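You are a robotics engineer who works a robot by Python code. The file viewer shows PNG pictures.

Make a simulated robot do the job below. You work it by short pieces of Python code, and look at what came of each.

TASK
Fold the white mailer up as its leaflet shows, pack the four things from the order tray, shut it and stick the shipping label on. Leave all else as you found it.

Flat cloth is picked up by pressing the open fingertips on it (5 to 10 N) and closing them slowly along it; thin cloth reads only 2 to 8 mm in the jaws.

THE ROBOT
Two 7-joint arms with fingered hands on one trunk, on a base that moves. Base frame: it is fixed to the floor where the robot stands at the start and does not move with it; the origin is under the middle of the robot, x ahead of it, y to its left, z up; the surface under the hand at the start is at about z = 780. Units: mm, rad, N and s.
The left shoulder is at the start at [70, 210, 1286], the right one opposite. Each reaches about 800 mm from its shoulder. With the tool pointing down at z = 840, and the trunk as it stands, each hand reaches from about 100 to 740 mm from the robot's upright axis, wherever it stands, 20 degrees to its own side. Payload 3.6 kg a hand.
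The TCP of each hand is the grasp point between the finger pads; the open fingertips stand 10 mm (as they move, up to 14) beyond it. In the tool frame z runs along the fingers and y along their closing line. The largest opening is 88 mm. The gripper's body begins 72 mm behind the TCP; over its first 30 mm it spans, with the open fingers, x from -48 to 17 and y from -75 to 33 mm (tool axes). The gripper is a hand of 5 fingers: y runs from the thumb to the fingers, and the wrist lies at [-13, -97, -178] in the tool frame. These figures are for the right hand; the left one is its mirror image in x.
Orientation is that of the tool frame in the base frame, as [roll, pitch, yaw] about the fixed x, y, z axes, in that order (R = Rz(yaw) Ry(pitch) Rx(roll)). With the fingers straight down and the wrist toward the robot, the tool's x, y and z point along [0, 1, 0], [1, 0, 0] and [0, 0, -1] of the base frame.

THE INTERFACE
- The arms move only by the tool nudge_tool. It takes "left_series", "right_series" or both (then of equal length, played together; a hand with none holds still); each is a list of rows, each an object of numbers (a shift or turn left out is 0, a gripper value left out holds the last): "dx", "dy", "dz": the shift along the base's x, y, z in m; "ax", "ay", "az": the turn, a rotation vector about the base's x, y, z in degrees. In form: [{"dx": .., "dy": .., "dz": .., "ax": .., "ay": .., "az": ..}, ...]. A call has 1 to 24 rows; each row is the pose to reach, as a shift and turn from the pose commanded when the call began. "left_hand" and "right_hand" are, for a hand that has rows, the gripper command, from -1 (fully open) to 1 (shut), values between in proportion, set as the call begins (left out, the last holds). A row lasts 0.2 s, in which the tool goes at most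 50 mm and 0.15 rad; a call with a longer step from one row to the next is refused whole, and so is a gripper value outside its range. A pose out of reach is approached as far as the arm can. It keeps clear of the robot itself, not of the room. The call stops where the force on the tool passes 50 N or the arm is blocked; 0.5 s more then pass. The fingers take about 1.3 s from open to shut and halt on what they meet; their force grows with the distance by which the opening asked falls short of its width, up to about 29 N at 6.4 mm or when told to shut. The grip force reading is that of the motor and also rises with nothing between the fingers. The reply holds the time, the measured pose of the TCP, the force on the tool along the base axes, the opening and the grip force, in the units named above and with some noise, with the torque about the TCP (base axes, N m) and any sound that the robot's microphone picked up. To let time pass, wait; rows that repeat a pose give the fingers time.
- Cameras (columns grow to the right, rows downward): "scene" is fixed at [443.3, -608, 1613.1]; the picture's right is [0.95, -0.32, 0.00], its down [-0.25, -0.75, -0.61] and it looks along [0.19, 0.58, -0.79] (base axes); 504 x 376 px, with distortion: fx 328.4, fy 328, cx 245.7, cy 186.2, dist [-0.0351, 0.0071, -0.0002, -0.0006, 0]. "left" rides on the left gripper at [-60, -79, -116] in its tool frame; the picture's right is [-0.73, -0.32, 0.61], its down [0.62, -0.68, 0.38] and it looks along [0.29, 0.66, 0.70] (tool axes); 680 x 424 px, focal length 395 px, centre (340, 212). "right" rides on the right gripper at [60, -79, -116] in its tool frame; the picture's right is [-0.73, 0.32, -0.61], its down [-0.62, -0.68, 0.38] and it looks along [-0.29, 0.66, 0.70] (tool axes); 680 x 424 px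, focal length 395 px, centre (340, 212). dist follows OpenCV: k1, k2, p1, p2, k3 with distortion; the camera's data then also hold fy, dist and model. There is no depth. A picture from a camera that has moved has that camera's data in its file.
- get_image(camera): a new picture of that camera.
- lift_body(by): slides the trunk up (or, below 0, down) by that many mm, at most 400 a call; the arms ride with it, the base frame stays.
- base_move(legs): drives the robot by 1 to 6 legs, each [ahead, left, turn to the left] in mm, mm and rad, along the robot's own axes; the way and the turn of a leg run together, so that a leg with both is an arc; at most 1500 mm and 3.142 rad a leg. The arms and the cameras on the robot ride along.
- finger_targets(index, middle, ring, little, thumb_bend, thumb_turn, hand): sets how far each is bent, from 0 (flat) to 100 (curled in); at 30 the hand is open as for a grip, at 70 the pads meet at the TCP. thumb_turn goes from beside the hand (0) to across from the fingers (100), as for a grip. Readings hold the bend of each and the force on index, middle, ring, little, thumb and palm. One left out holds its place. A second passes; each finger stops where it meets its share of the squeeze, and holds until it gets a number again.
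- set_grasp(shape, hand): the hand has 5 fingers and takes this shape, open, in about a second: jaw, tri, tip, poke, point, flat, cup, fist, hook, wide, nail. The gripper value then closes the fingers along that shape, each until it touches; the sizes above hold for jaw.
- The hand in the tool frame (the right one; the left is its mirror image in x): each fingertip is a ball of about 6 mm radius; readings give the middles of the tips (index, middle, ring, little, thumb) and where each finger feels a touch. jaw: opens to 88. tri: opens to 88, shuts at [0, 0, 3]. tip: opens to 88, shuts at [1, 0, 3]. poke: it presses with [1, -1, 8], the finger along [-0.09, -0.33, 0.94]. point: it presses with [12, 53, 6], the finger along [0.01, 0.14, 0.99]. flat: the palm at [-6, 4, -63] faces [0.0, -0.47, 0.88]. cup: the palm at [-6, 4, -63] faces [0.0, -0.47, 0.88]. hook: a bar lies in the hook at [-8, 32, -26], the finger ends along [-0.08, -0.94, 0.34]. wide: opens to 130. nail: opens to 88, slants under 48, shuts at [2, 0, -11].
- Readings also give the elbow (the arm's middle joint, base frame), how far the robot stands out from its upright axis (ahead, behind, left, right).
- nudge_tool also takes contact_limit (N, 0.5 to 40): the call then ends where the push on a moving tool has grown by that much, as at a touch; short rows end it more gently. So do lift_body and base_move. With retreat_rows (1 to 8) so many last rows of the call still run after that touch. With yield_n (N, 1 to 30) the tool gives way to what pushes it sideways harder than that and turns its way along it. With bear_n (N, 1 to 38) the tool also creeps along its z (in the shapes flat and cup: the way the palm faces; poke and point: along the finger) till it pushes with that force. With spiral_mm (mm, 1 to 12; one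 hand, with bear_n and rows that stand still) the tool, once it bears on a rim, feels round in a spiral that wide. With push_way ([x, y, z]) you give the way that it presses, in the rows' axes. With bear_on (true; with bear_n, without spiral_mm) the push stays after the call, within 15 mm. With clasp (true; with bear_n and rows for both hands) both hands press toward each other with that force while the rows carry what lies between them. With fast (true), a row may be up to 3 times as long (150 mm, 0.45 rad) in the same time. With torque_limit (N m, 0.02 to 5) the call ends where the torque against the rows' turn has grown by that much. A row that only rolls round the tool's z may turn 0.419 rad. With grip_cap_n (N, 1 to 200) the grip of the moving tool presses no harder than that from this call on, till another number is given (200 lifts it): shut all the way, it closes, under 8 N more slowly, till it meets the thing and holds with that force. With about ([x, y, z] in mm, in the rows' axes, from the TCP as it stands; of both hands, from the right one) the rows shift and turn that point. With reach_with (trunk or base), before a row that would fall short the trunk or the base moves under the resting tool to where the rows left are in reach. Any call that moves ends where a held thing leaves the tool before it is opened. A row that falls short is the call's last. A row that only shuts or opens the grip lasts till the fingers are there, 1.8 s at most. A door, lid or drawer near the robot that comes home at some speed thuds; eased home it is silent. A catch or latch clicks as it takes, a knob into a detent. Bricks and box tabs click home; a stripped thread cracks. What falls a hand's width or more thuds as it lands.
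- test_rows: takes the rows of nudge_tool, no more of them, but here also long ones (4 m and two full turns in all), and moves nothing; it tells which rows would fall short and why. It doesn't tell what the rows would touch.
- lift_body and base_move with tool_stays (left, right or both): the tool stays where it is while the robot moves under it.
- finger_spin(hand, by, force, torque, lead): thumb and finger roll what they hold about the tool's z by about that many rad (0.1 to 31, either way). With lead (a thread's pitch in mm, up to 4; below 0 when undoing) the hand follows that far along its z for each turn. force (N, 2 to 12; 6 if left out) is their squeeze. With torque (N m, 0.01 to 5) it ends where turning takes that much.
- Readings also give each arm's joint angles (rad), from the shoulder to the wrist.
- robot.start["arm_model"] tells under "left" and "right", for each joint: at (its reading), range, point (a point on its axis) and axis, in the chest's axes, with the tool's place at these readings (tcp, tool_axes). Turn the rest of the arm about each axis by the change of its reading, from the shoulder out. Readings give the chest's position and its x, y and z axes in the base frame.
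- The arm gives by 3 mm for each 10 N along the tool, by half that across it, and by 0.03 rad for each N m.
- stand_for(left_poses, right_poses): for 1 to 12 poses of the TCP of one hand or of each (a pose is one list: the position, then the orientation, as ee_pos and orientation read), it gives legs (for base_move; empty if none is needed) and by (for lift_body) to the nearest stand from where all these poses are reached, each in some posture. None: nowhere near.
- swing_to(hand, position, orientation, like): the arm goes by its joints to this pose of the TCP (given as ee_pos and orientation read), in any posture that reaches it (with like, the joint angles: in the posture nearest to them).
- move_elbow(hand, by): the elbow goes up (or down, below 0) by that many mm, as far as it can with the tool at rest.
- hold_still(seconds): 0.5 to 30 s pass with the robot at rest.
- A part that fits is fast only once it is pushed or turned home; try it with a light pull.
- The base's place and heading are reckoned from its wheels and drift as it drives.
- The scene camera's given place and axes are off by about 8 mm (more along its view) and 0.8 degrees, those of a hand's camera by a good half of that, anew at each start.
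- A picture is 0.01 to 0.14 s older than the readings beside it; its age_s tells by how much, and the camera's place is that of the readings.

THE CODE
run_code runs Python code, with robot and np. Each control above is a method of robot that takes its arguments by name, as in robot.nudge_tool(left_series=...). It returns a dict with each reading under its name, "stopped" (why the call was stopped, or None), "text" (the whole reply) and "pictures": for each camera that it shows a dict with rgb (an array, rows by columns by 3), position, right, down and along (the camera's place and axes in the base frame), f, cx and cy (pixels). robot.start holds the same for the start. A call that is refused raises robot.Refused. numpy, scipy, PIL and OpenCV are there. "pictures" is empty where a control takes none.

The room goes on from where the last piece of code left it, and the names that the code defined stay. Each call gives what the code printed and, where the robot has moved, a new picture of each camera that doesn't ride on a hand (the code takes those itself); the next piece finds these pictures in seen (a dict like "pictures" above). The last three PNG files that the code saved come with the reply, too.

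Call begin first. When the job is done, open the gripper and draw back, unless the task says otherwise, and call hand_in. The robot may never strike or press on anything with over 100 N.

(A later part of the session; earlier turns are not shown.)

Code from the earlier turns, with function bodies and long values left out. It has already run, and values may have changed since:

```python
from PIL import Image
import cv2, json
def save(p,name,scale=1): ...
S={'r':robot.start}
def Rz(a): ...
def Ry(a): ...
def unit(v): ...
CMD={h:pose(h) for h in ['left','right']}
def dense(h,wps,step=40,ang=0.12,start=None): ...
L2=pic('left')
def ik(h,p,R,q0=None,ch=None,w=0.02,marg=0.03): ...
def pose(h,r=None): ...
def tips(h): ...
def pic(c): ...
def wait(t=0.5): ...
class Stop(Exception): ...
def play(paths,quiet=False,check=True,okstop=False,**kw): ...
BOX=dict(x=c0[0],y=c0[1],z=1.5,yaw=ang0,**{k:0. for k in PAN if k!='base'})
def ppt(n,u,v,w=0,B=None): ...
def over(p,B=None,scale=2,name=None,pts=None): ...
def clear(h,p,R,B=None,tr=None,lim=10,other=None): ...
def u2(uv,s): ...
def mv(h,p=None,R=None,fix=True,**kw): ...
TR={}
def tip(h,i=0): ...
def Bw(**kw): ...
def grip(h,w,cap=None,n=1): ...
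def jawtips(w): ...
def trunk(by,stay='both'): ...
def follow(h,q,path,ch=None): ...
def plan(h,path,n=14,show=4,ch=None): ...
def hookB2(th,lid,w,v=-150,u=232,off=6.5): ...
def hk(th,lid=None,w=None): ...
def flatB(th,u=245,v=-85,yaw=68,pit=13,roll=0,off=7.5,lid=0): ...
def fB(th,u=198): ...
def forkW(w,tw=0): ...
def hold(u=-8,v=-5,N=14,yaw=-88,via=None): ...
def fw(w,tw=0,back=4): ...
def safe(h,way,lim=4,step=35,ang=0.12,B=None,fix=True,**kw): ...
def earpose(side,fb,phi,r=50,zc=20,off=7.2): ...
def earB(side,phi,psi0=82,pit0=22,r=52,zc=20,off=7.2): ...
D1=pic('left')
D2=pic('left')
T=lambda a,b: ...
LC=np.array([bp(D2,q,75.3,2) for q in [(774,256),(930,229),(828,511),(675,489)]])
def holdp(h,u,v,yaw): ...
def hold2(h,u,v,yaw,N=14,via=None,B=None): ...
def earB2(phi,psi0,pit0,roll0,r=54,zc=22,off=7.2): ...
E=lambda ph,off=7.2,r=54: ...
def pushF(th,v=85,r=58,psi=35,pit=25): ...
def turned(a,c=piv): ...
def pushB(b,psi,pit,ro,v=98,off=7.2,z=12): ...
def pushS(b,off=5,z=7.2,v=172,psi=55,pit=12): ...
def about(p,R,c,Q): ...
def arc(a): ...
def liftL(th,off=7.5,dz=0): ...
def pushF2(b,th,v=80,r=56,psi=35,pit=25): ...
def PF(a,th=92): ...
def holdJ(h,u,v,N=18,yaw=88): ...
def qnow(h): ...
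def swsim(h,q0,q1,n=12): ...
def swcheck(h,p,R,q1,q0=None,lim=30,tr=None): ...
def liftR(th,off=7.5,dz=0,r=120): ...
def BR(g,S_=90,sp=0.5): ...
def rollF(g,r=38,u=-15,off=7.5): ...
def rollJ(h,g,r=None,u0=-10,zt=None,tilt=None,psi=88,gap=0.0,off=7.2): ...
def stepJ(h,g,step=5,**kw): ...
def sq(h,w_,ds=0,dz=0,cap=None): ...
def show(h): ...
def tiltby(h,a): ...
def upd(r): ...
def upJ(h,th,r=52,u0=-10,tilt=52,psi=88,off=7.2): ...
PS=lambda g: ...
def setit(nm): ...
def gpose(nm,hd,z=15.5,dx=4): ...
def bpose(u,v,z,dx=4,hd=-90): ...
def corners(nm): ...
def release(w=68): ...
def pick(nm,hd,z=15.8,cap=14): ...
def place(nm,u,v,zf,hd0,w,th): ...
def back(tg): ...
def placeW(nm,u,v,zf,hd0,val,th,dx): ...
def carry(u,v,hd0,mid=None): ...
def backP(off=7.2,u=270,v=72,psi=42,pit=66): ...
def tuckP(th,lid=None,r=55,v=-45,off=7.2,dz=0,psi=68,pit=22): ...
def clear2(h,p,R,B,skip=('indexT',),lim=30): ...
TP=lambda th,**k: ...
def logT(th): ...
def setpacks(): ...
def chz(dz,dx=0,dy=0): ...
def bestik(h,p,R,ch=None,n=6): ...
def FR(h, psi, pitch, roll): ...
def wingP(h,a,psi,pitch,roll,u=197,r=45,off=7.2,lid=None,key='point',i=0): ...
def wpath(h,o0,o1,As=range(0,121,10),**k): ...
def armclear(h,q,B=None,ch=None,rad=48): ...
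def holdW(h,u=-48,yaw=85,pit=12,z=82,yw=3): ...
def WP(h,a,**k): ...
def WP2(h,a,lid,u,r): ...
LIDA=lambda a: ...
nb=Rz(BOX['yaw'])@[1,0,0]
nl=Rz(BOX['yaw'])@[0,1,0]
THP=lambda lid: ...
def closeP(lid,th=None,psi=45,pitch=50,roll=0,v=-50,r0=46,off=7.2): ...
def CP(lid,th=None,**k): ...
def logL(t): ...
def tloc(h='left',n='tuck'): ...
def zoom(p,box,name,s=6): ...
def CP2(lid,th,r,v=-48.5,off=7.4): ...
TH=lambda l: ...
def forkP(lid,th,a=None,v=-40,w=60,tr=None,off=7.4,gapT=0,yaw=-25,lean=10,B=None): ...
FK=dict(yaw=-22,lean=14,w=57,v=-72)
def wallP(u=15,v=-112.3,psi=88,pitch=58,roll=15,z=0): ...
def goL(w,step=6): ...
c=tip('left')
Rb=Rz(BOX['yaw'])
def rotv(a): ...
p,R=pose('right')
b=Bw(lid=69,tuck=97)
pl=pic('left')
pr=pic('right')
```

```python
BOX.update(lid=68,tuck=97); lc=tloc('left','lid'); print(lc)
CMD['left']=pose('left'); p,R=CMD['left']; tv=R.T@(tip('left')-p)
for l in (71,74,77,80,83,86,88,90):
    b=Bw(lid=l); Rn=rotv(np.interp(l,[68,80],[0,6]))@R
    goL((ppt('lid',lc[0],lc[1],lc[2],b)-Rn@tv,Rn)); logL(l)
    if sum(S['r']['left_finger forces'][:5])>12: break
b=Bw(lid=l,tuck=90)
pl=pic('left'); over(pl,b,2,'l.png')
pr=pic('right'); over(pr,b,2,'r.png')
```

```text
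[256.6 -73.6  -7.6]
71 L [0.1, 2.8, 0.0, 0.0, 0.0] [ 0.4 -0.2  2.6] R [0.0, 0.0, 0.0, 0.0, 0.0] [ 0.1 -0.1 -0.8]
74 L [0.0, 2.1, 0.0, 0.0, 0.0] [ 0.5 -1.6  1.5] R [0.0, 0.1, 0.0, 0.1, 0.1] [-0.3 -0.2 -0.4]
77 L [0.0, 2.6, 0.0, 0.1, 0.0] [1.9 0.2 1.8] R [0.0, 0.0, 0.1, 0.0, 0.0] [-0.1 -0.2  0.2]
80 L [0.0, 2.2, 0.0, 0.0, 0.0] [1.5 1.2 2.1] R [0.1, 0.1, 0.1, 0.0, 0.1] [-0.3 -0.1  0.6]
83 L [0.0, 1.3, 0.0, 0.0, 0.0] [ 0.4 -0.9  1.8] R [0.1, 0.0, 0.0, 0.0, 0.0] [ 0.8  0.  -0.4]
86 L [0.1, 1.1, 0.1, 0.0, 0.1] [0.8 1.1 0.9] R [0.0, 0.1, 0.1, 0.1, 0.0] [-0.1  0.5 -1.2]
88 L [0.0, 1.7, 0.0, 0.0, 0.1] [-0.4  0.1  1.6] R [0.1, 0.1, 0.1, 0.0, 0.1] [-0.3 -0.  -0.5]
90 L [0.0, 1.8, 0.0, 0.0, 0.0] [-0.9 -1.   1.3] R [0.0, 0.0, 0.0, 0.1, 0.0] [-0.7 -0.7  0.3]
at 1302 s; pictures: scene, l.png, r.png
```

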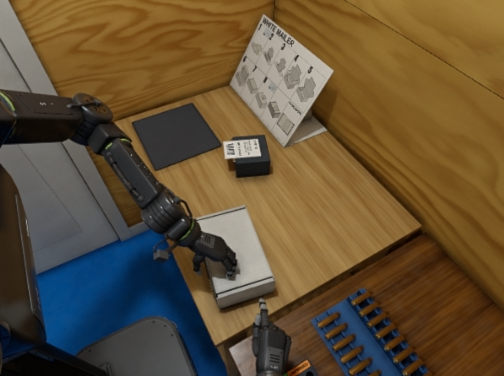

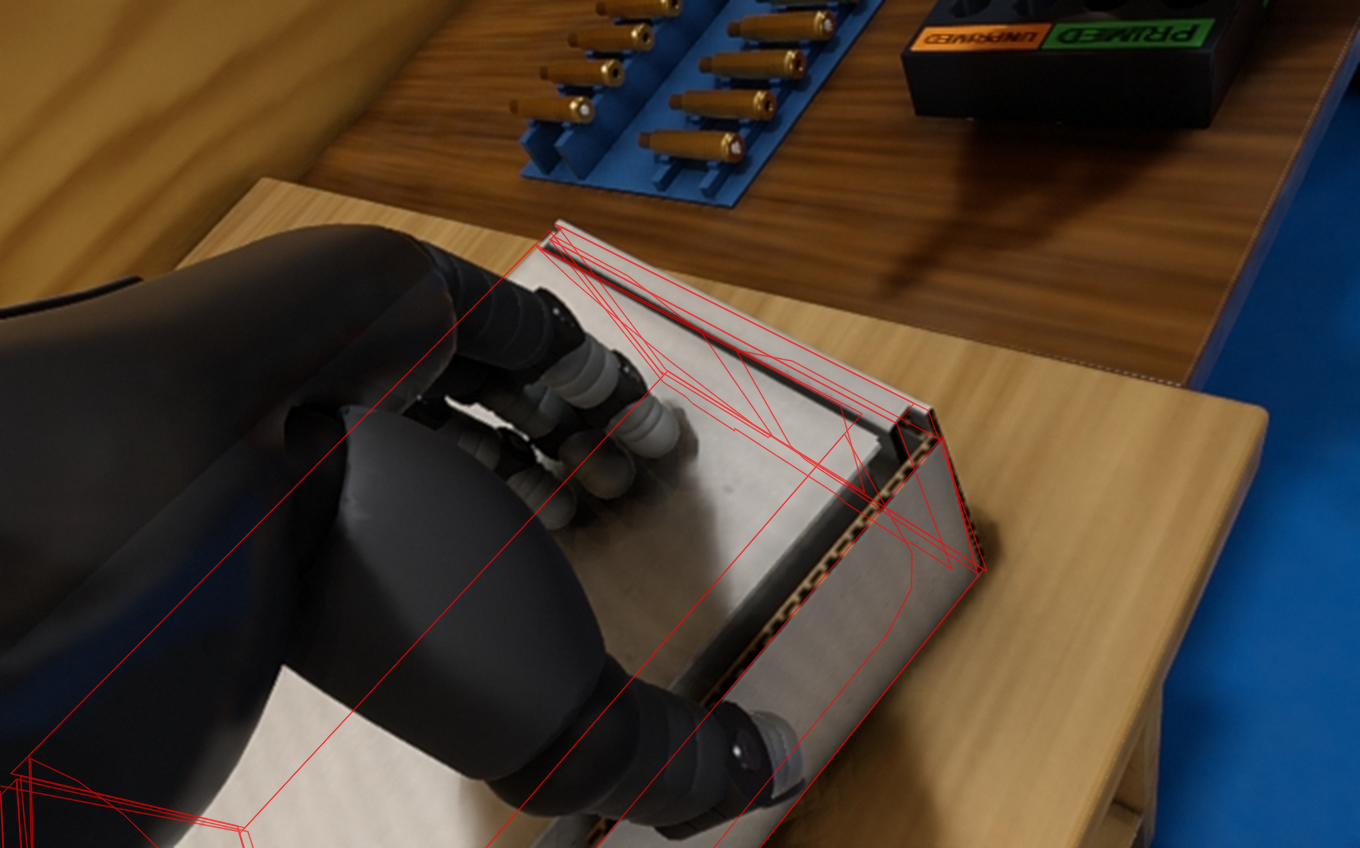

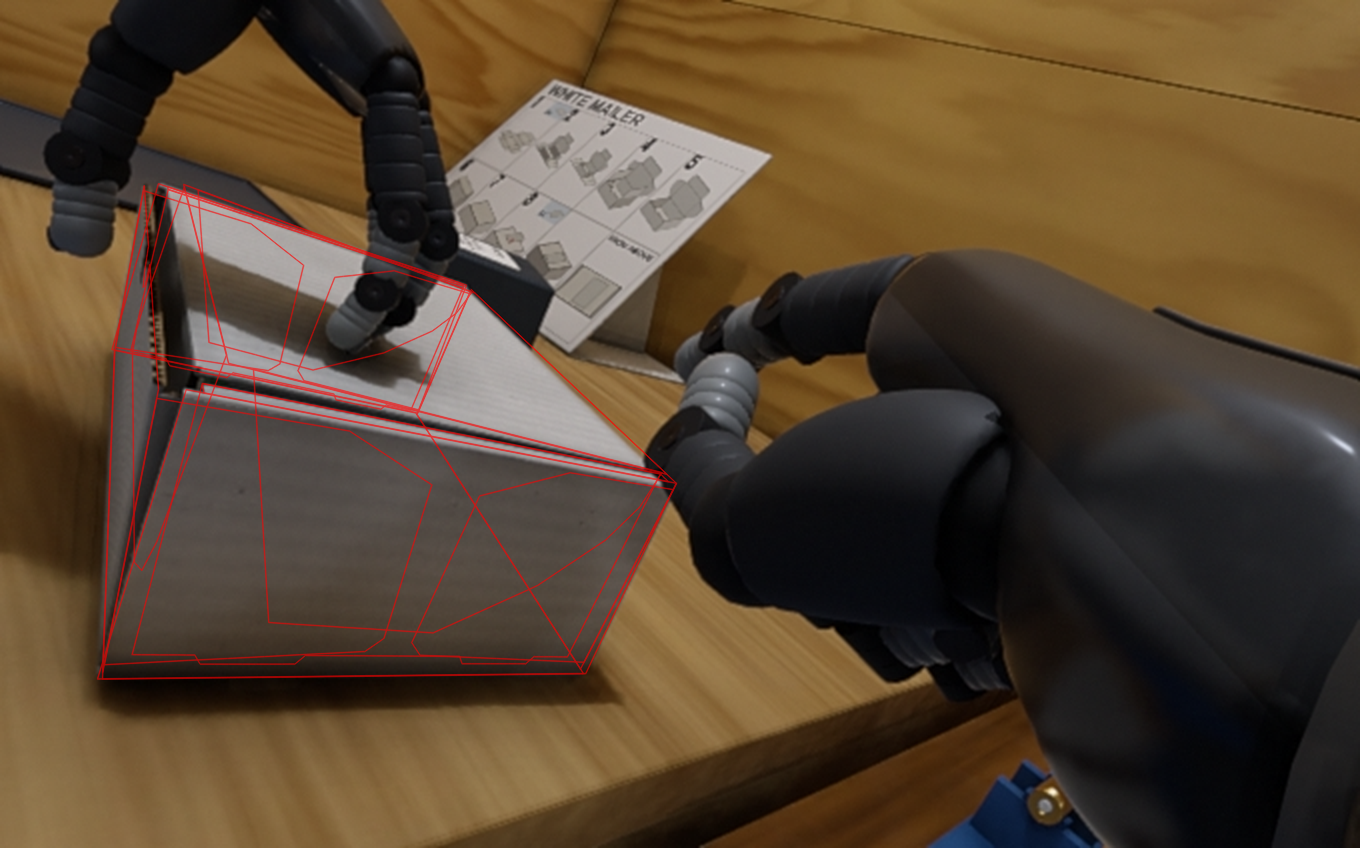

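```python
for l in (91,92,93,94,95,96,97):
    b=Bw(lid=l); goL((ppt('lid',lc[0],lc[1],lc[2],b)-Rn@tv,Rn)); logL(l); print('    tip z',tips('left')[:3,2].round(1))
    if sum(S['r']['left_finger forces'][:5])>6: break
pr=pic('right'); save(pr,'r0.png',2)
wait(15); logL('held')
p,R=pose('left')
for dz in (3,6,9,12,16,22): goL((p+[0,0,dz],R)); logL(dz)
wait(3)
pr=pic('right'); over(pr,Bw(lid=92,tuck=87),2,'r.png')
pl=pic('left'); over(pl,Bw(lid=92,tuck=87),2,'l.png')
```

```text
91 L [0.1, 1.6, 0.0, 0.0, 0.1] [ 0.4 -0.4  1.3] R [0.0, 0.1, 0.0, 0.0, 0.1] [-0.2  0.2  1.2]
    tip z [89.7 87.  86.5]
92 L [0.0, 1.4, 0.2, 0.1, 0.0] [ 0.7 -0.6  2.2] R [0.0, 0.1, 0.0, 0.0, 0.1] [-0.8 -0.9  0.4]
    tip z [90.5 87.8 87.3]
93 L [0.0, 1.3, 1.8, 0.0, 0.0] [ 1.3 -0.1  3.2] R [0.1, 0.0, 0.0, 0.1, 0.0] [0.5 0.3 0.2]
    tip z [87.9 85.2 84.7]
94 L [0.1, 3.0, 4.5, 0.0, 0.0] [0.1 1.9 6.3] R [0.1, 0.0, 0.0, 0.0, 0.0] [ 0.1  0.6 -0.4]
    tip z [87.7 85.2 84.5]
held L [0.0, 7.1, 0.0, 0.0, 0.0] [-0.   1.1  6.9] R [0.0, 0.0, 0.0, 0.0, 0.0] [0.2 0.5 0.5]
3 L [0.0, 0.0, 0.0, 0.0, 0.0] [-0.5 -0.2  0.2] R [0.0, 0.0, 0.1, 0.0, 0.1] [-0.1 -0.7  0.3]
6 L [0.1, 0.0, 0.0, 0.0, 0.0] [ 0.1 -0.6  0.5] R [0.0, 0.0, 0.0, 0.1, 0.0] [-0.3 -0.3 -0.4]
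9 L [0.0, 0.1, 0.1, 0.2, 0.0] [-0.1 -0.3  0.9] R [0.0, 0.1, 0.0, 0.0, 0.0] [-0.4  0.2 -0.7]
12 L [0.1, 0.0, 0.1, 0.0, 0.0] [ 0.8 -0.9 -0.3] R [0.1, 0.0, 0.0, 0.0, 0.1] [0.6 0.7 0.6]
16 L [0.1, 0.1, 0.0, 0.1, 0.0] [-0.2 -0.4  0.5] R [0.0, 0.1, 0.0, 0.0, 0.1] [ 0.8  0.2 -0.5]
22 L [0.0, 0.0, 0.0, 0.1, 0.0] [-0.5 -0.1 -0.2] R [0.0, 0.0, 0.0, 0.0, 0.1] [1.4 0.9 0.9]
at 1326 s; pictures: scene, r0.png, r.png, l.png
```

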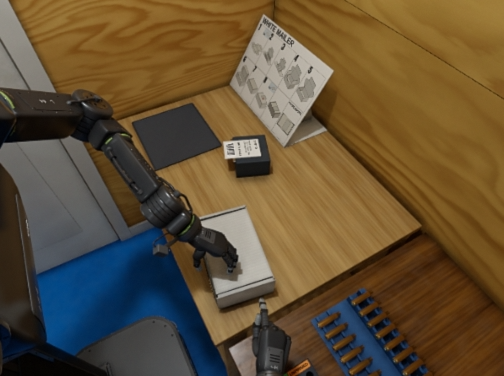

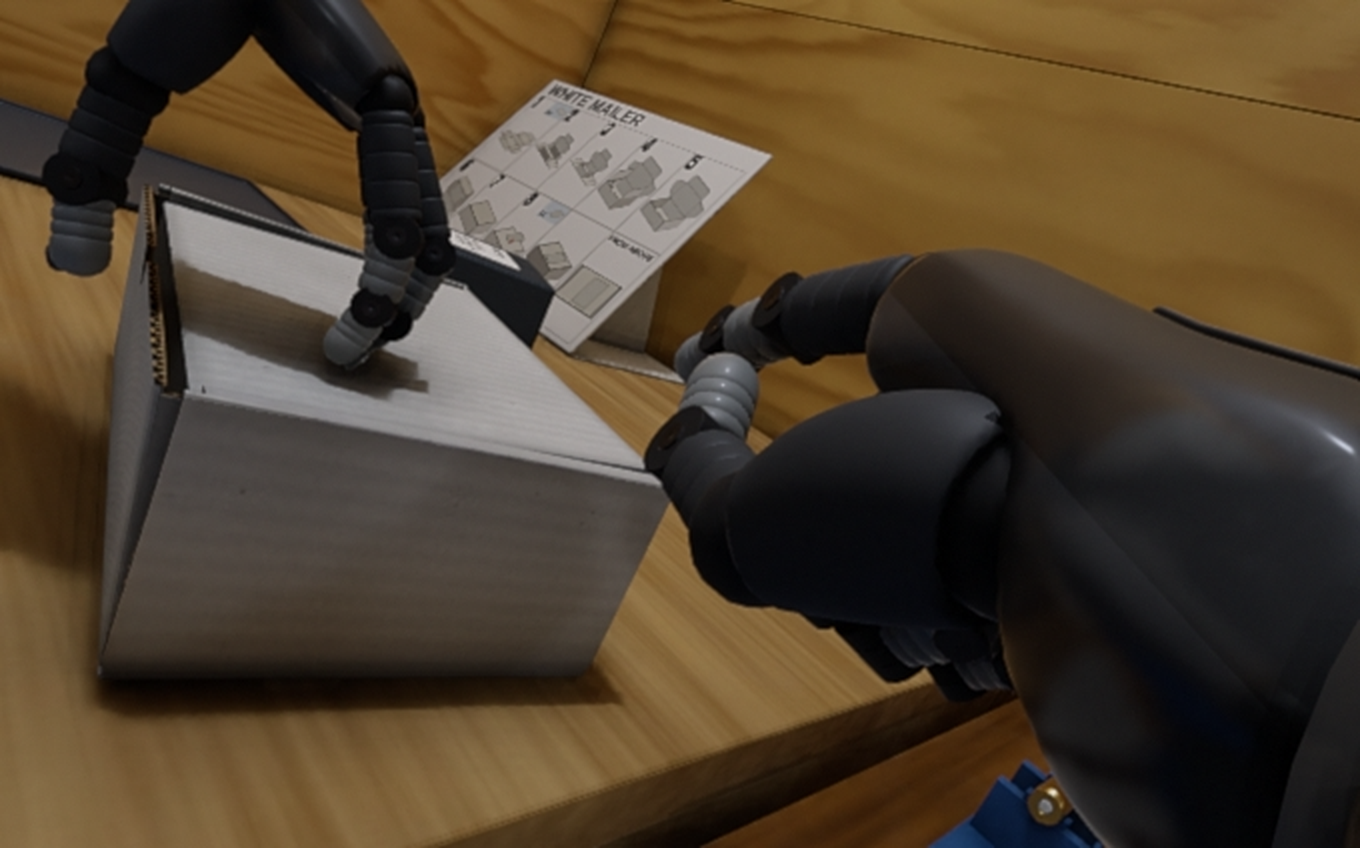

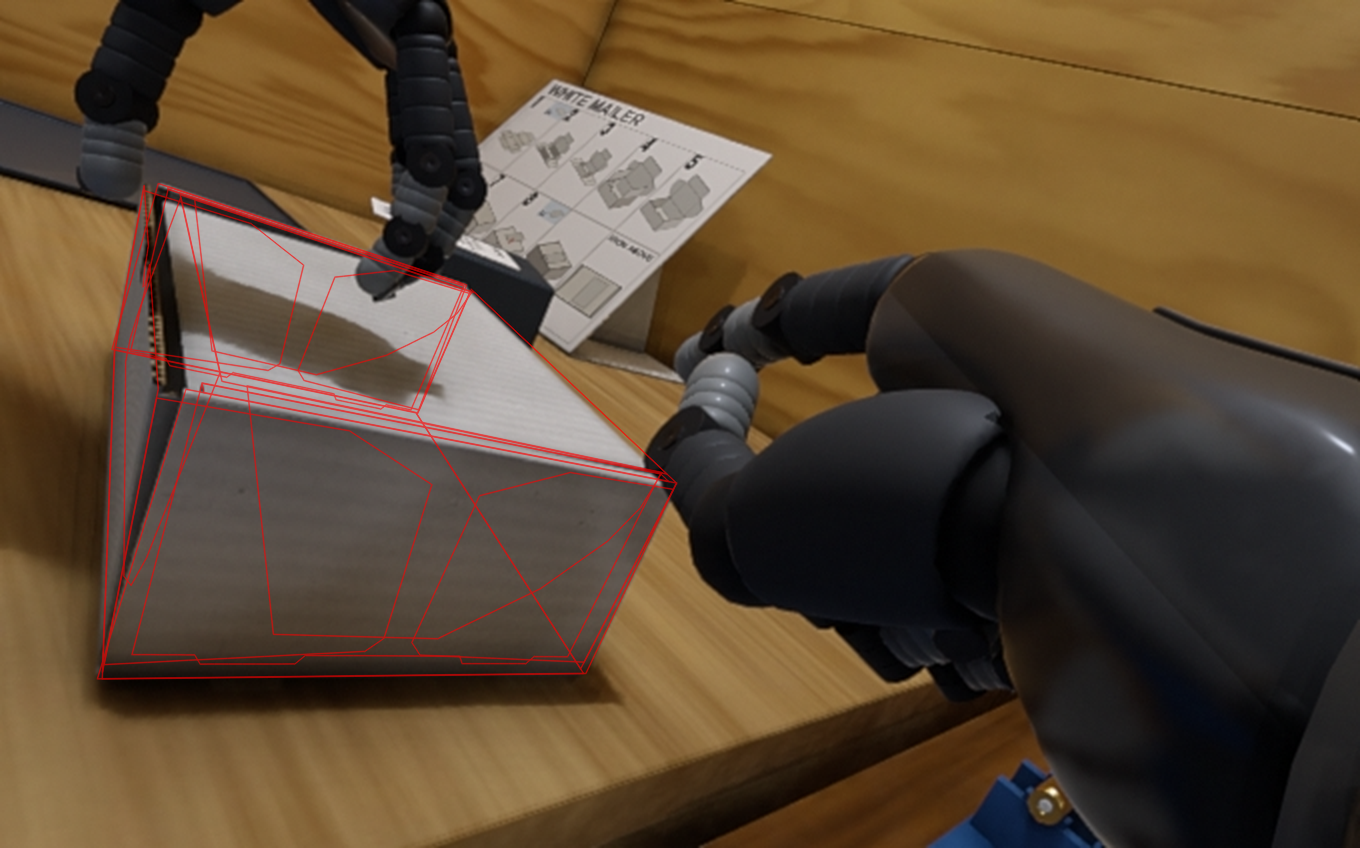

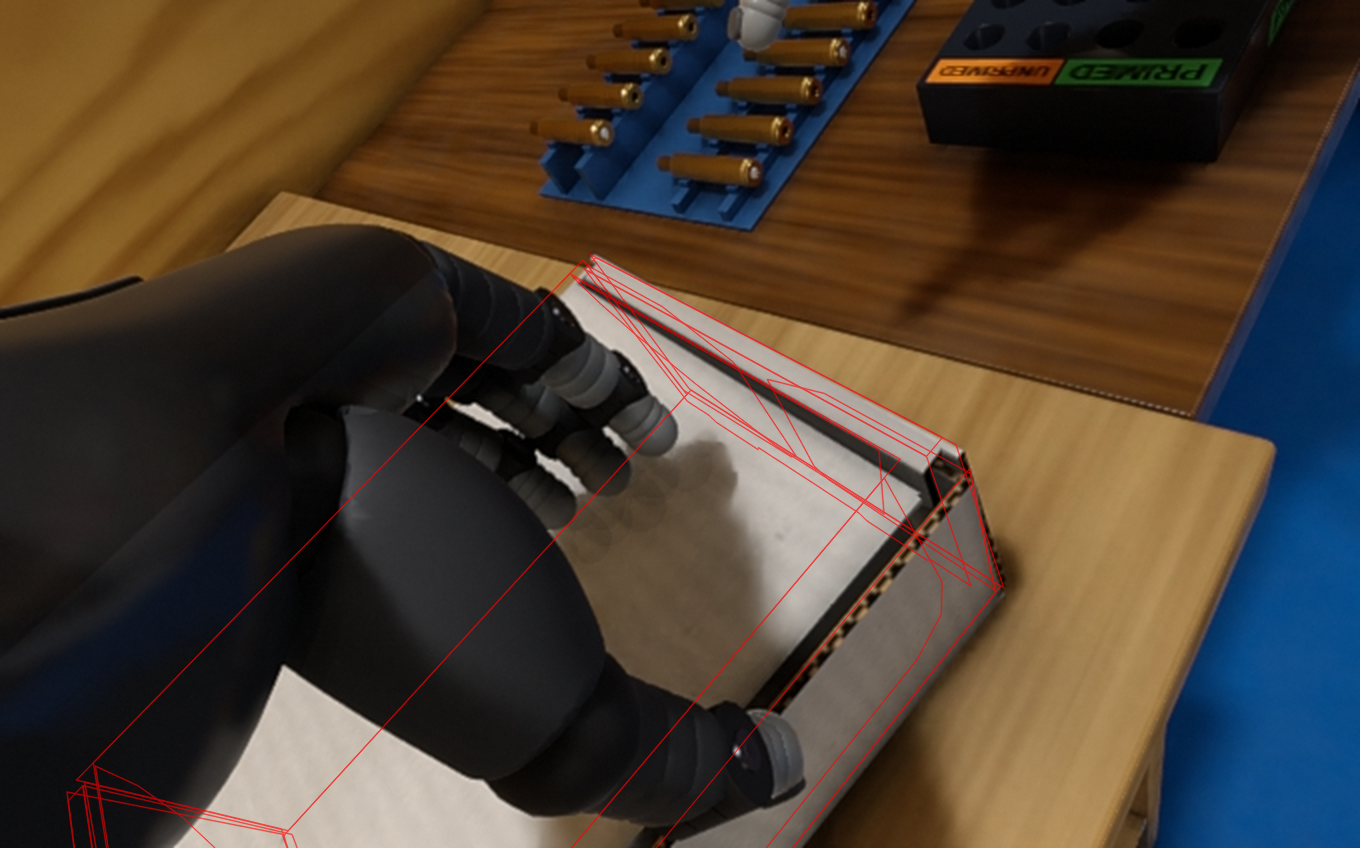

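```python
BOX.update(lid=92,tuck=88,B=89.5)
p,R=pose('left'); safe('left',[(p+[10,10,70],R)],lim=0,fix=False)
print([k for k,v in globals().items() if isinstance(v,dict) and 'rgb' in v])
save(L2,'L2.png',2); print(L2['position'].round(), LC)
ps=pic('scene'); over(ps,None,3,'s.png')
```

```text
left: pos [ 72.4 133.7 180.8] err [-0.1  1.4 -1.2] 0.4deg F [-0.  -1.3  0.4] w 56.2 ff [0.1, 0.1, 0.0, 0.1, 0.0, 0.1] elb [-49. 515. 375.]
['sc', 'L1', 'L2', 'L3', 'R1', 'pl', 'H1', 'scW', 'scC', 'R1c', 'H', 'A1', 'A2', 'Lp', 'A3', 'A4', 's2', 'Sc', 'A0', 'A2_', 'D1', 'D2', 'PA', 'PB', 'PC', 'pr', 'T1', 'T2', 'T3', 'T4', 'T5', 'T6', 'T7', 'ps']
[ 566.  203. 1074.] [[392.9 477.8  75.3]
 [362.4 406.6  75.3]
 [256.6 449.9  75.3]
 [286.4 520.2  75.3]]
at 1328 s; pictures: scene, L2.png, s.png
```

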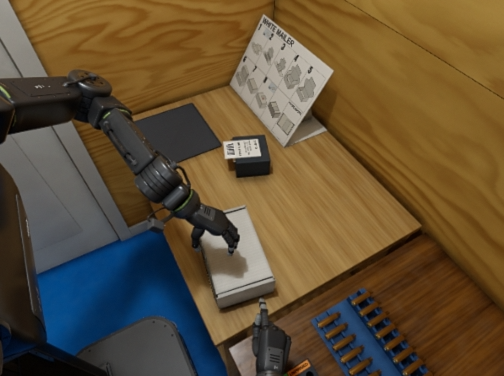

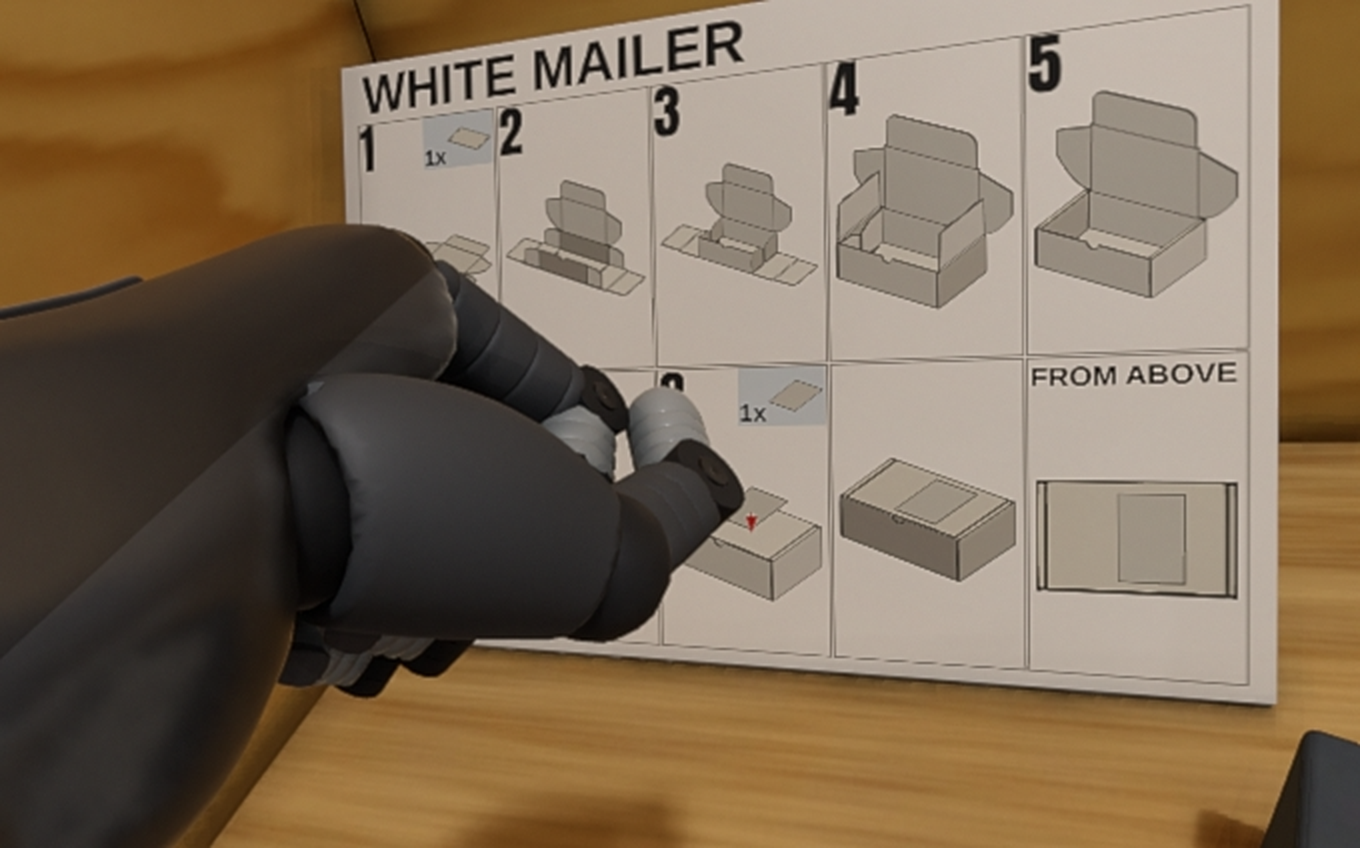

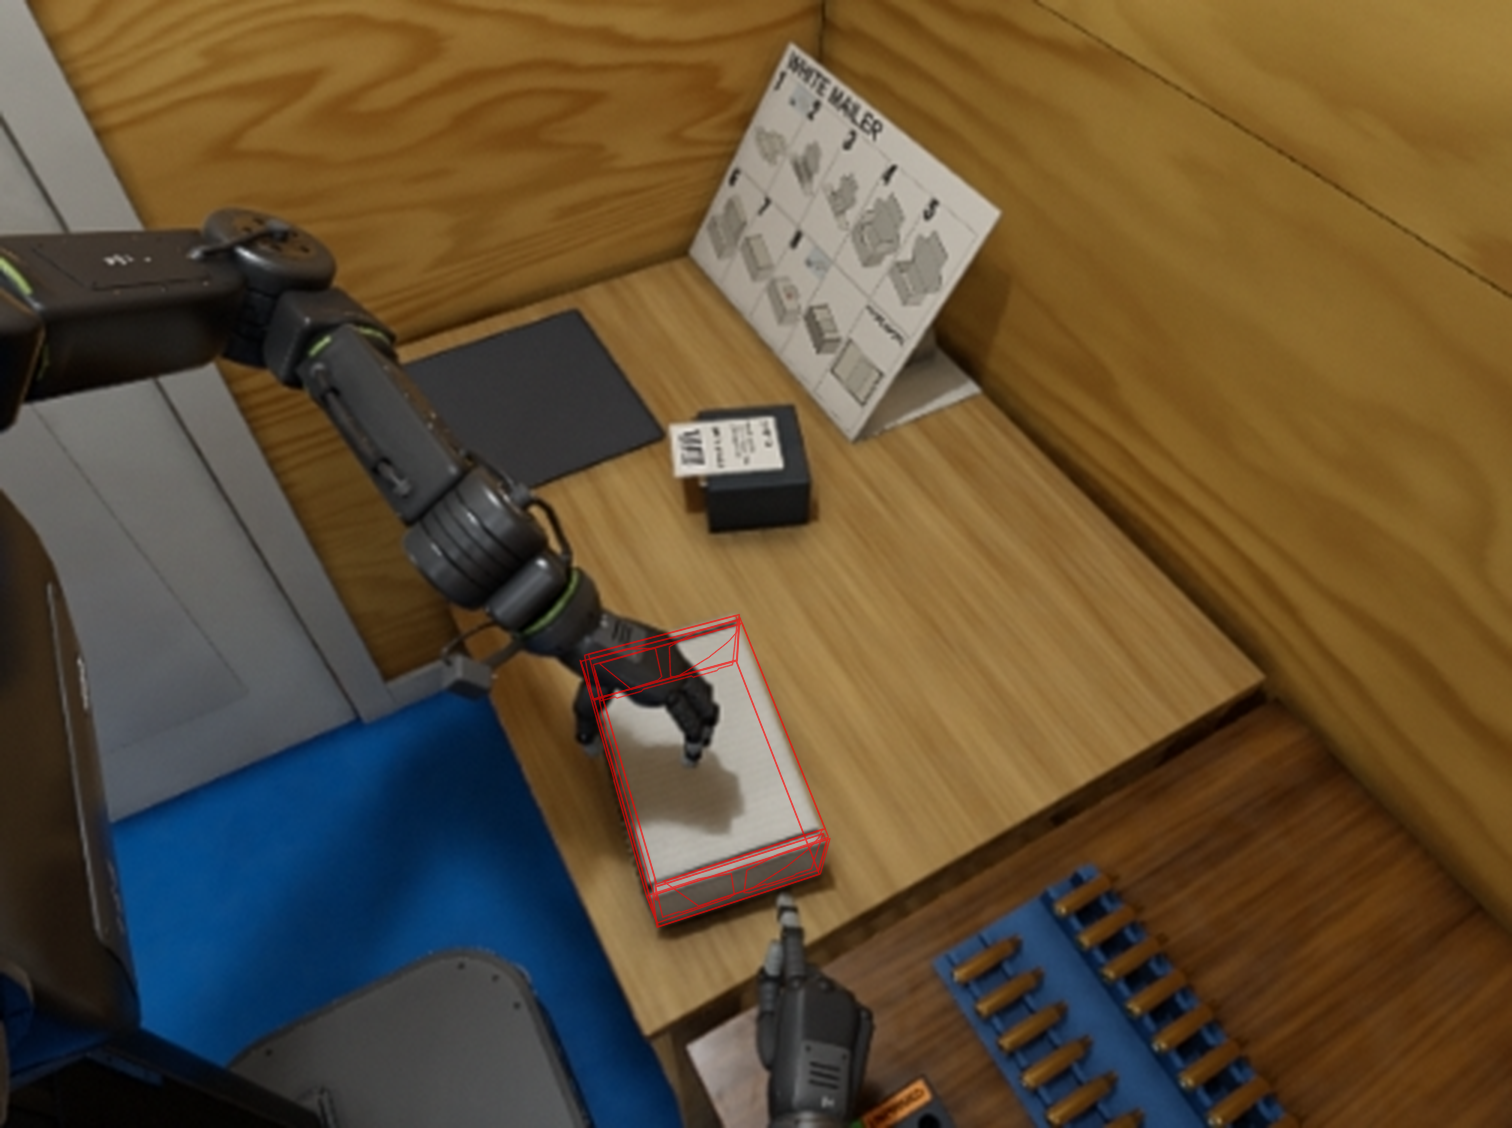

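```python
src=np.float32([u2(q,2) for q in [(1037,481),(1237,482),(1237,599),(1037,591)]])
s=4; Wd,Dp=228,146
dst=np.float32([(80,80),(80+Wd*s,80),(80+Wd*s,80+Dp*s),(80,80+Dp*s)])
Hm=cv2.getPerspectiveTransform(src,dst)
im=cv2.warpPerspective(L2['rgb'],Hm,(160+Wd*s,160+Dp*s),flags=cv2.INTER_CUBIC); Image.fromarray(im).save('z1.png')
q=cv2.perspectiveTransform(np.float32([[u2(q,2) for q in [(1118,494),(1186,495),(1186,585),(1118,582)]]]),Hm)[0]
print(((q-80)/s-[Wd/2,Dp/2]).round(1), ((q-80)/s-[Wd/2,Dp/2]).mean(0))
zoom(L2,(330,215,520,310),'z2.png',7)
```

```text
[[-18.3 -56.7]
 [ 58.5 -56.2]
 [ 58.5  57.8]
 [-18.3  57.2]] [20.1  0.5]
at 1328 s; pictures: z1.png, z2.png
```

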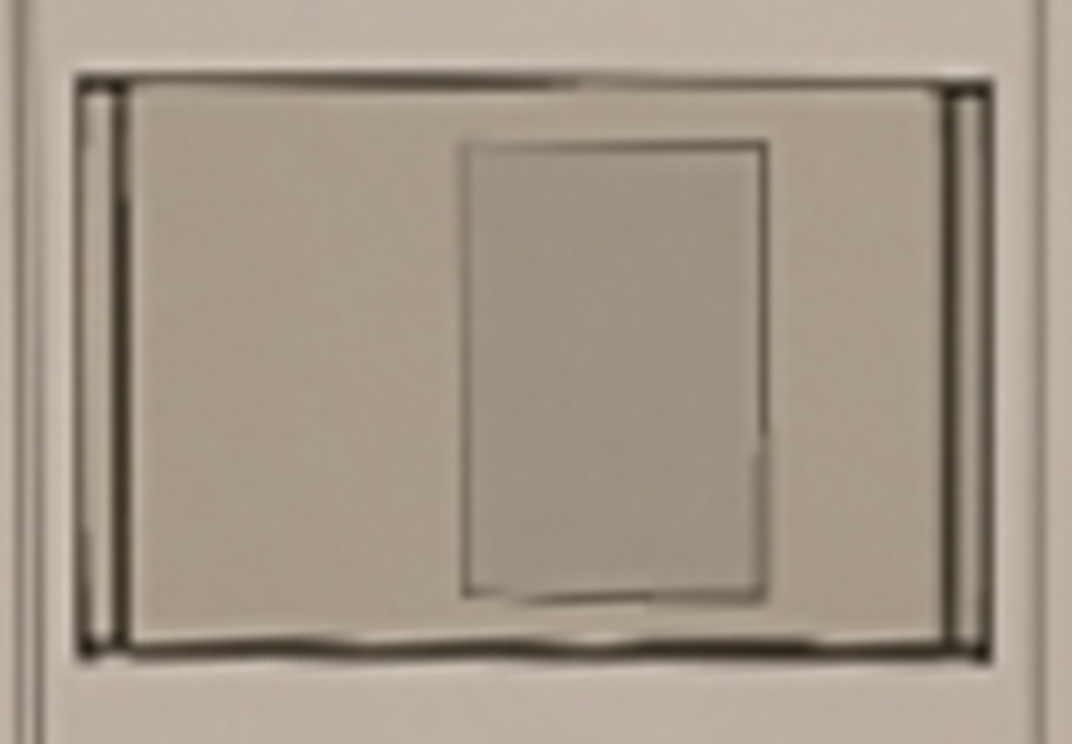

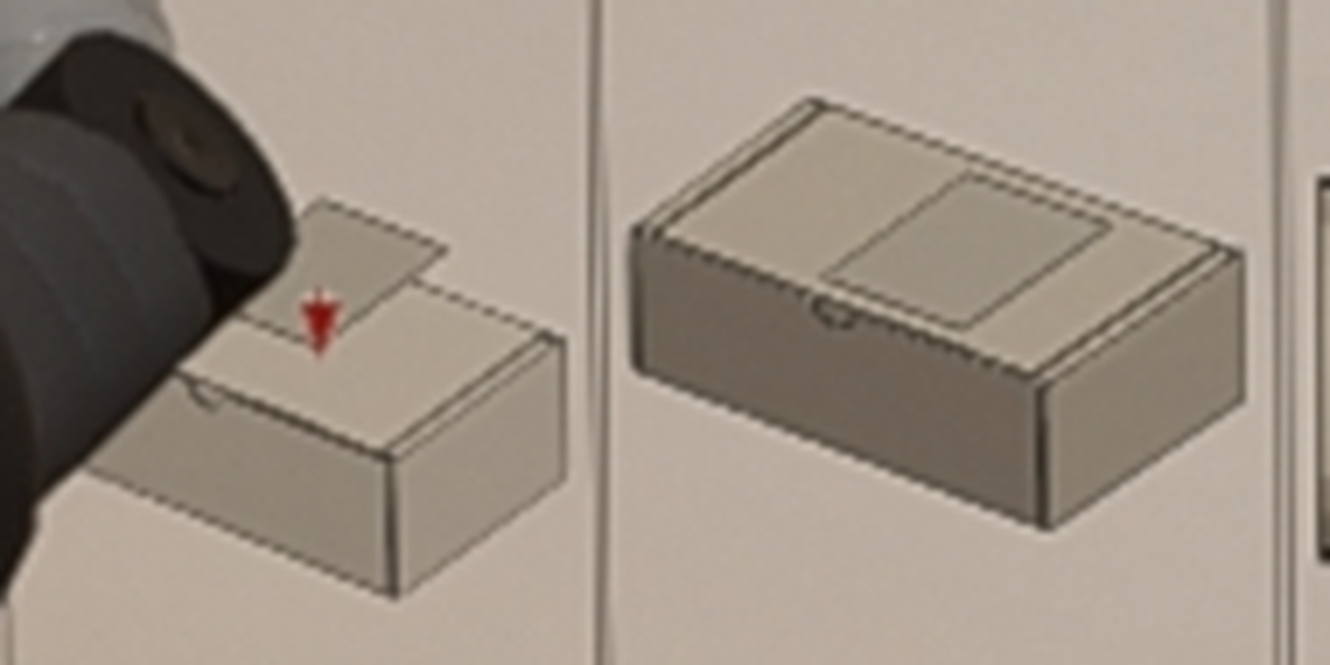

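```python
save(D1,'D1.png',2); save(D2,'D2.png',2); print(D1['position'].round(),D2['position'].round())
```

```text
[ 28. 488. 266.] [129. 329. 266.]
at 1328 s; pictures: D1.png, D2.png
```

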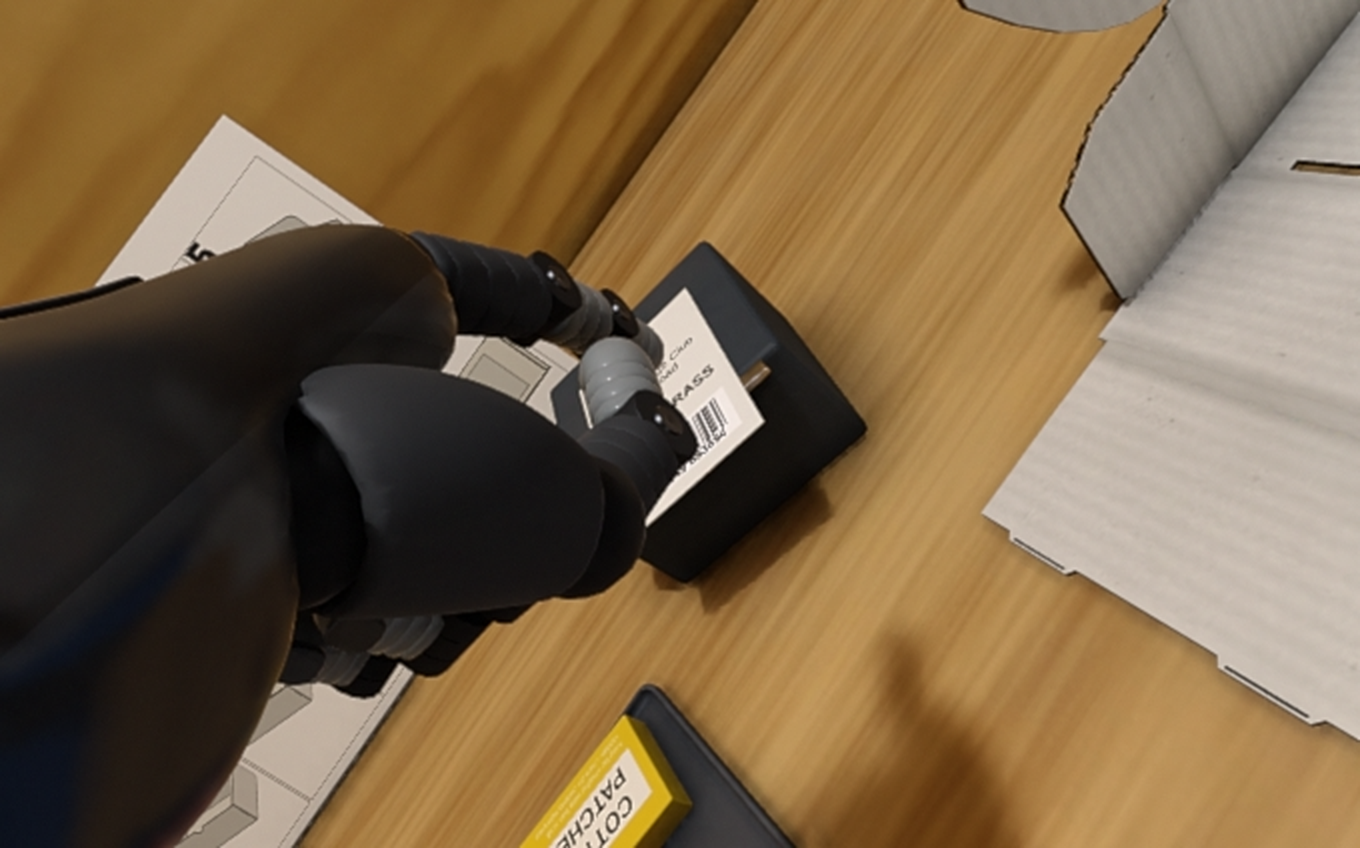

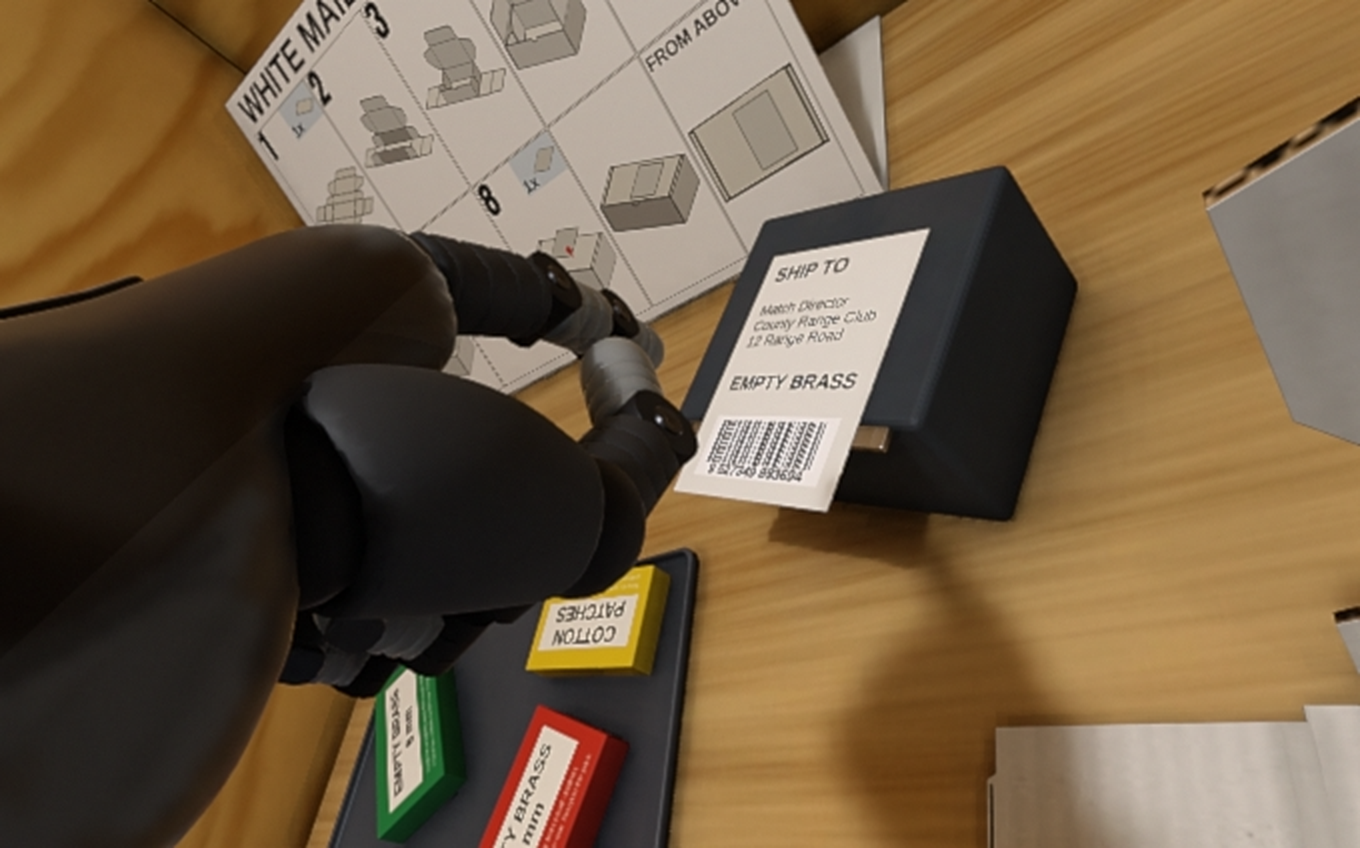

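```python
lc0=LC.mean(0); ex=unit((LC[0]+LC[1])-(LC[2]+LC[3])); LY=np.degrees(np.arctan2(ex[1],ex[0])); print(lc0,LY)
def flipR(yaw,pitch,psi=0): return Rz(yaw)@Ry(pitch)@Rz(-psi)@np.array([[0,0,1],[-1,0,0],[0,-1,0.]])
print(np.linalg.det(flipR(0,0)))
def pickP(psi,dep=12,lat=0,back=0,z=0):
    R=flipR(LY,0,psi); return lc0+Rz(LY)@[-57+dep-back,lat,z]-R@[0,0,3.],R
def placeP(psi,pit,dep=12,lat=0,up=0):
    far=ppt('base',58,-20); far[2]=80+up; Rl=Rz(BOX['yaw'])@Ry(pit); R=flipR(BOX['yaw'],pit,psi)
    return far+Rl@[-114+dep,lat,0]-R@[0,0,3.],R
for psi in (0,20,35):
    print('psi',psi,[ (p_,clear('left',*placeP(psi,p_),tr=TR['shut'],lim=10)) for p_ in (14,18,22)], clear('left',*pickP(psi),tr=jawtips(20),lim=12))
    pk=pickP(psi); path=[pickP(psi,back=50),pk,(pk[0]+[0,0,60],flipR(LY,15,psi)),placeP(psi,20,up=50),placeP(psi,20)]
    for dz in (0,-100): plan('left',dense('left',path[1:],60,0.3,start=path[0]),n=10,show=2,ch=chz(dz))
print(qnow('left').round(1))
```

```text
[324.6 463.6  75.3] -21.997728355488398
1.0
psi 0 [(14, {'F': ('middle1', -4.9), 'lid': ('middle2', 0.3), 'tuck': ('middle2', 0.3)}), (18, {'F': ('middle1', 4.0), 'lid': ('middle1', 8.2), 'tuck': ('middle1', 8.2)}), (22, {})] {'label': ('indexT', 4.3)}
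0.03 [0.7, 0.9, -1.4, 1.1, 0.4, 0.1, -2.3] [1.2, 0.3, -2.2, 2.0, 0.3, -1.3, -1.2] [-102.  559.  372.]
0.03 [0.5, 0.9, -1.1, 1.1, -0.6, 0.2, -1.5] [1.2, 0.3, -2.2, 2.0, -2.8, 1.3, 2.0] [-121.  554.  351.]
0.03 [0.3, 1.0, -0.6, 1.5, -1.8, 0.4, -0.3] [1.6, 0.3, -2.2, 2.3, -2.6, 1.4, 2.1] [-164.  582.  264.]
0.03 [0.5, 1.1, -1.0, 1.5, -1.8, 0.2, -0.2] [1.6, 0.3, -2.2, 2.3, -2.6, 1.4, 2.1] [-145.  597.  301.]
psi 20 [(14, {'F': ('middle1', -5.1), 'lid': ('middle2', 1.4), 'tuck': ('middle2', 1.4)}), (18, {'F': ('middle1', 4.2), 'lid': ('middle1', 9.2), 'tuck': ('middle1', 9.2)}), (22, {})] {'label': ('indexT', 4.3)}
0.03 [0.4, 0.5, -0.1, 0.7, 1.6, -1.0, 1.5] [-0.3, -0.0, -0.3, 2.1, 0.1, -1.2, 3.0] [-99. 483. 301.]
0.03 [0.5, 0.4, 0.3, 0.7, 1.2, -1.1, 1.5] [-0.3, -0.0, -0.3, 2.1, 0.1, -1.2, 3.0] [-91. 458. 291.]
0.05 [0.7, 1.1, -1.2, 1.2, -0.7, 0.6, -1.4] [0.8, 0.7, -1.5, 2.3, -2.7, 1.2, 1.1] [-118.  590.  310.]
0.03 [1.1, 1.1, -1.7, 1.2, -0.2, 0.5, -1.8] [1.3, 0.7, -2.0, 2.3, -2.7, 1.1, 1.5] [-95. 592. 347.]
psi 35 [(14, {'F': ('middle1', -4.9), 'lid': ('middle2', 0.8), 'tuck': ('middle2', 0.8)}), (18, {'F': ('middle1', 4.0), 'lid': ('middle1', 8.3), 'tuck': ('middle1', 8.3)}), (22, {})] {'label': ('indexT', 4.3)}
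0.14 [1.0, 1.0, -1.6, 0.8, -0.4, 0.9, -1.8] [1.2, 0.9, -1.8, 2.3, -2.6, 0.8, 1.0] [-70. 566. 323.]
0.14 [0.8, 0.9, -1.0, 0.8, -0.8, 1.0, -1.7] [0.7, 0.9, -1.3, 2.3, -2.5, 1.0, 0.7] [-86. 561. 291.]
[ 0.9  0.7 -1.5  2.2  0.5 -1.   1.1]
at 1328 s; pictures: none, as the robot has not moved
```

```python
PSI=30
pk=pickP(PSI,dep=14); pre=pickP(PSI,dep=14,back=55)
path=[pre,pk,(pk[0]+[0,0,60],flipR(LY,15,PSI))]
oA=plan('left',dense('left',path[1:],60,0.3,start=path[0]),n=12,show=5,ch=chz(-110))
for m,q,qe,el in oA[:5]:
    q1=ik('left',*path[-1],qe,chz(0))[0]
    m2,Q=follow('left',q1,dense('left',[(np.array([150,330,180.]),flipR(-16,20,PSI)),placeP(PSI,20,up=50),placeP(PSI,20)],30,0.2,start=path[-1]),chz(0)); print(round(m,2),round(m2,2),Q[-1].round(1))
```

```text
0.54 [1.1, 1.0, -1.7, 1.0, -0.3, 0.8, -1.8] [1.4, 1.1, -1.9, 1.2, -0.7, 0.9, -1.2] [-81. 581. 330.]
0.51 [1.0, 1.0, -1.5, 1.0, -0.4, 0.8, -1.7] [1.3, 1.1, -1.7, 1.2, -0.8, 0.9, -1.2] [-86. 581. 321.]
0.33 [0.7, 1.0, -0.9, 1.0, 2.2, -0.9, 1.6] [0.9, 1.1, -1.0, 1.2, 2.0, -1.1, 2.1] [-106.  572.  278.]
0.3 [0.6, 0.9, -0.8, 1.0, -1.0, 0.9, -1.5] [0.8, 1.0, -0.9, 1.2, -1.2, 1.1, -1.0] [-108.  568.  270.]
0.26 [0.6, 0.9, -0.7, 1.0, -1.1, 1.0, -1.4] [0.8, 1.0, -0.8, 1.2, -1.3, 1.2, -1.0] [-111.  564.  262.]
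0.54 0.03 [ 0.9  0.8 -1.7  2.  -2.8  0.8  1.1]
0.51 0.03 [ 0.8  0.8 -1.7  2.  -2.8  0.8  1.1]
0.33 0.03 [-0.2  0.1 -0.4  2.   0.4 -1.2  2.9]
0.3 0.14 [ 0.3  0.7 -1.1  2.  -2.7  0.9  0.6]
0.26 0.15 [ 0.3  0.7 -1.   2.  -2.7  0.9  0.5]
at 1328 s; pictures: none, as the robot has not moved
```

```python
p,R=pose('left')
safe('left',[(np.array([130,300,230.]),R),(np.array([170,480,230.]),R)],lim=10,fix=False)
trunk(-110)
grip('left',22,cap=200)
pa=(pre[0]+[-15,10,110],pre[1])
qa=ik('left',*pa,np.array([0.9,1.0,-1.2,1.2,-0.8,0.9,-1.4]),w=0.005); print(qa[0].round(1),qa[1:3],qnow('left').round(1))
swcheck('left',*pa,qa[0],lim=40)
```

```text
left: pos [171.6 477.2 230. ] err [ 1.6 -2.8  0. ] 0.3deg F [ 0.1 -0.  -0.8] w 56.2 ff [0.1, 0.1, 0.2, 0.1, 0.0, 0.0] elb [-157.  628.  492.]
 None [-313.4  123.6  419.4]
left: pos [171.2 477.1 231.7] err [0. 0. 0.] 0.0deg F [-0.3  0.4 -0.2] w 56.2 ff [0.0, 0.0, 0.0, 0.0, 0.0, 0.1] elb [-172.  635.  411.]
right: pos [ 91.1 -35.2  99.4] err [0. 0. 0.] 0.0deg F [-0.3  0.3  0.2] w 0.0 ff [0.1, 0.1, 0.2, 0.0, 0.0, 0.1] elb [-238. -346.  254.]
   grip left 22.0 0.1 [0.0, 0.1, 0.0, 0.0, 0.0, 0.0] F [0.3 0.4 0.4] 
[ 0.8  1.4 -1.2  1.5 -0.7  0.8 -1.4] (np.float64(0.0008333244720780717), np.float64(0.00025333666549487026)) [ 1.3  1.4 -1.3  1.7  2.  -1.  -0.4]
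    ([168.0, 477.0, 231.0], [-174.0, 634.0, 408.0], {})
    ([220.0, 539.0, 218.0], [-174.0, 633.0, 404.0], {})
    ([262.0, 590.0, 230.0], [-174.0, 633.0, 401.0], {})
    ([291.0, 619.0, 259.0], [-174.0, 633.0, 397.0], {})
    ([308.0, 619.0, 287.0], [-175.0, 633.0, 394.0], {})
    ([310.0, 595.0, 300.0], [-175.0, 633.0, 390.0], {})
    ([296.0, 558.0, 286.0], [-176.0, 633.0, 386.0], {})
    ([265.0, 525.0, 246.0], [-177.0, 632.0, 383.0], {})
    ([217.0, 513.0, 185.0], [-178.0, 632.0, 379.0], {})
at 1335 s; pictures: scene
```

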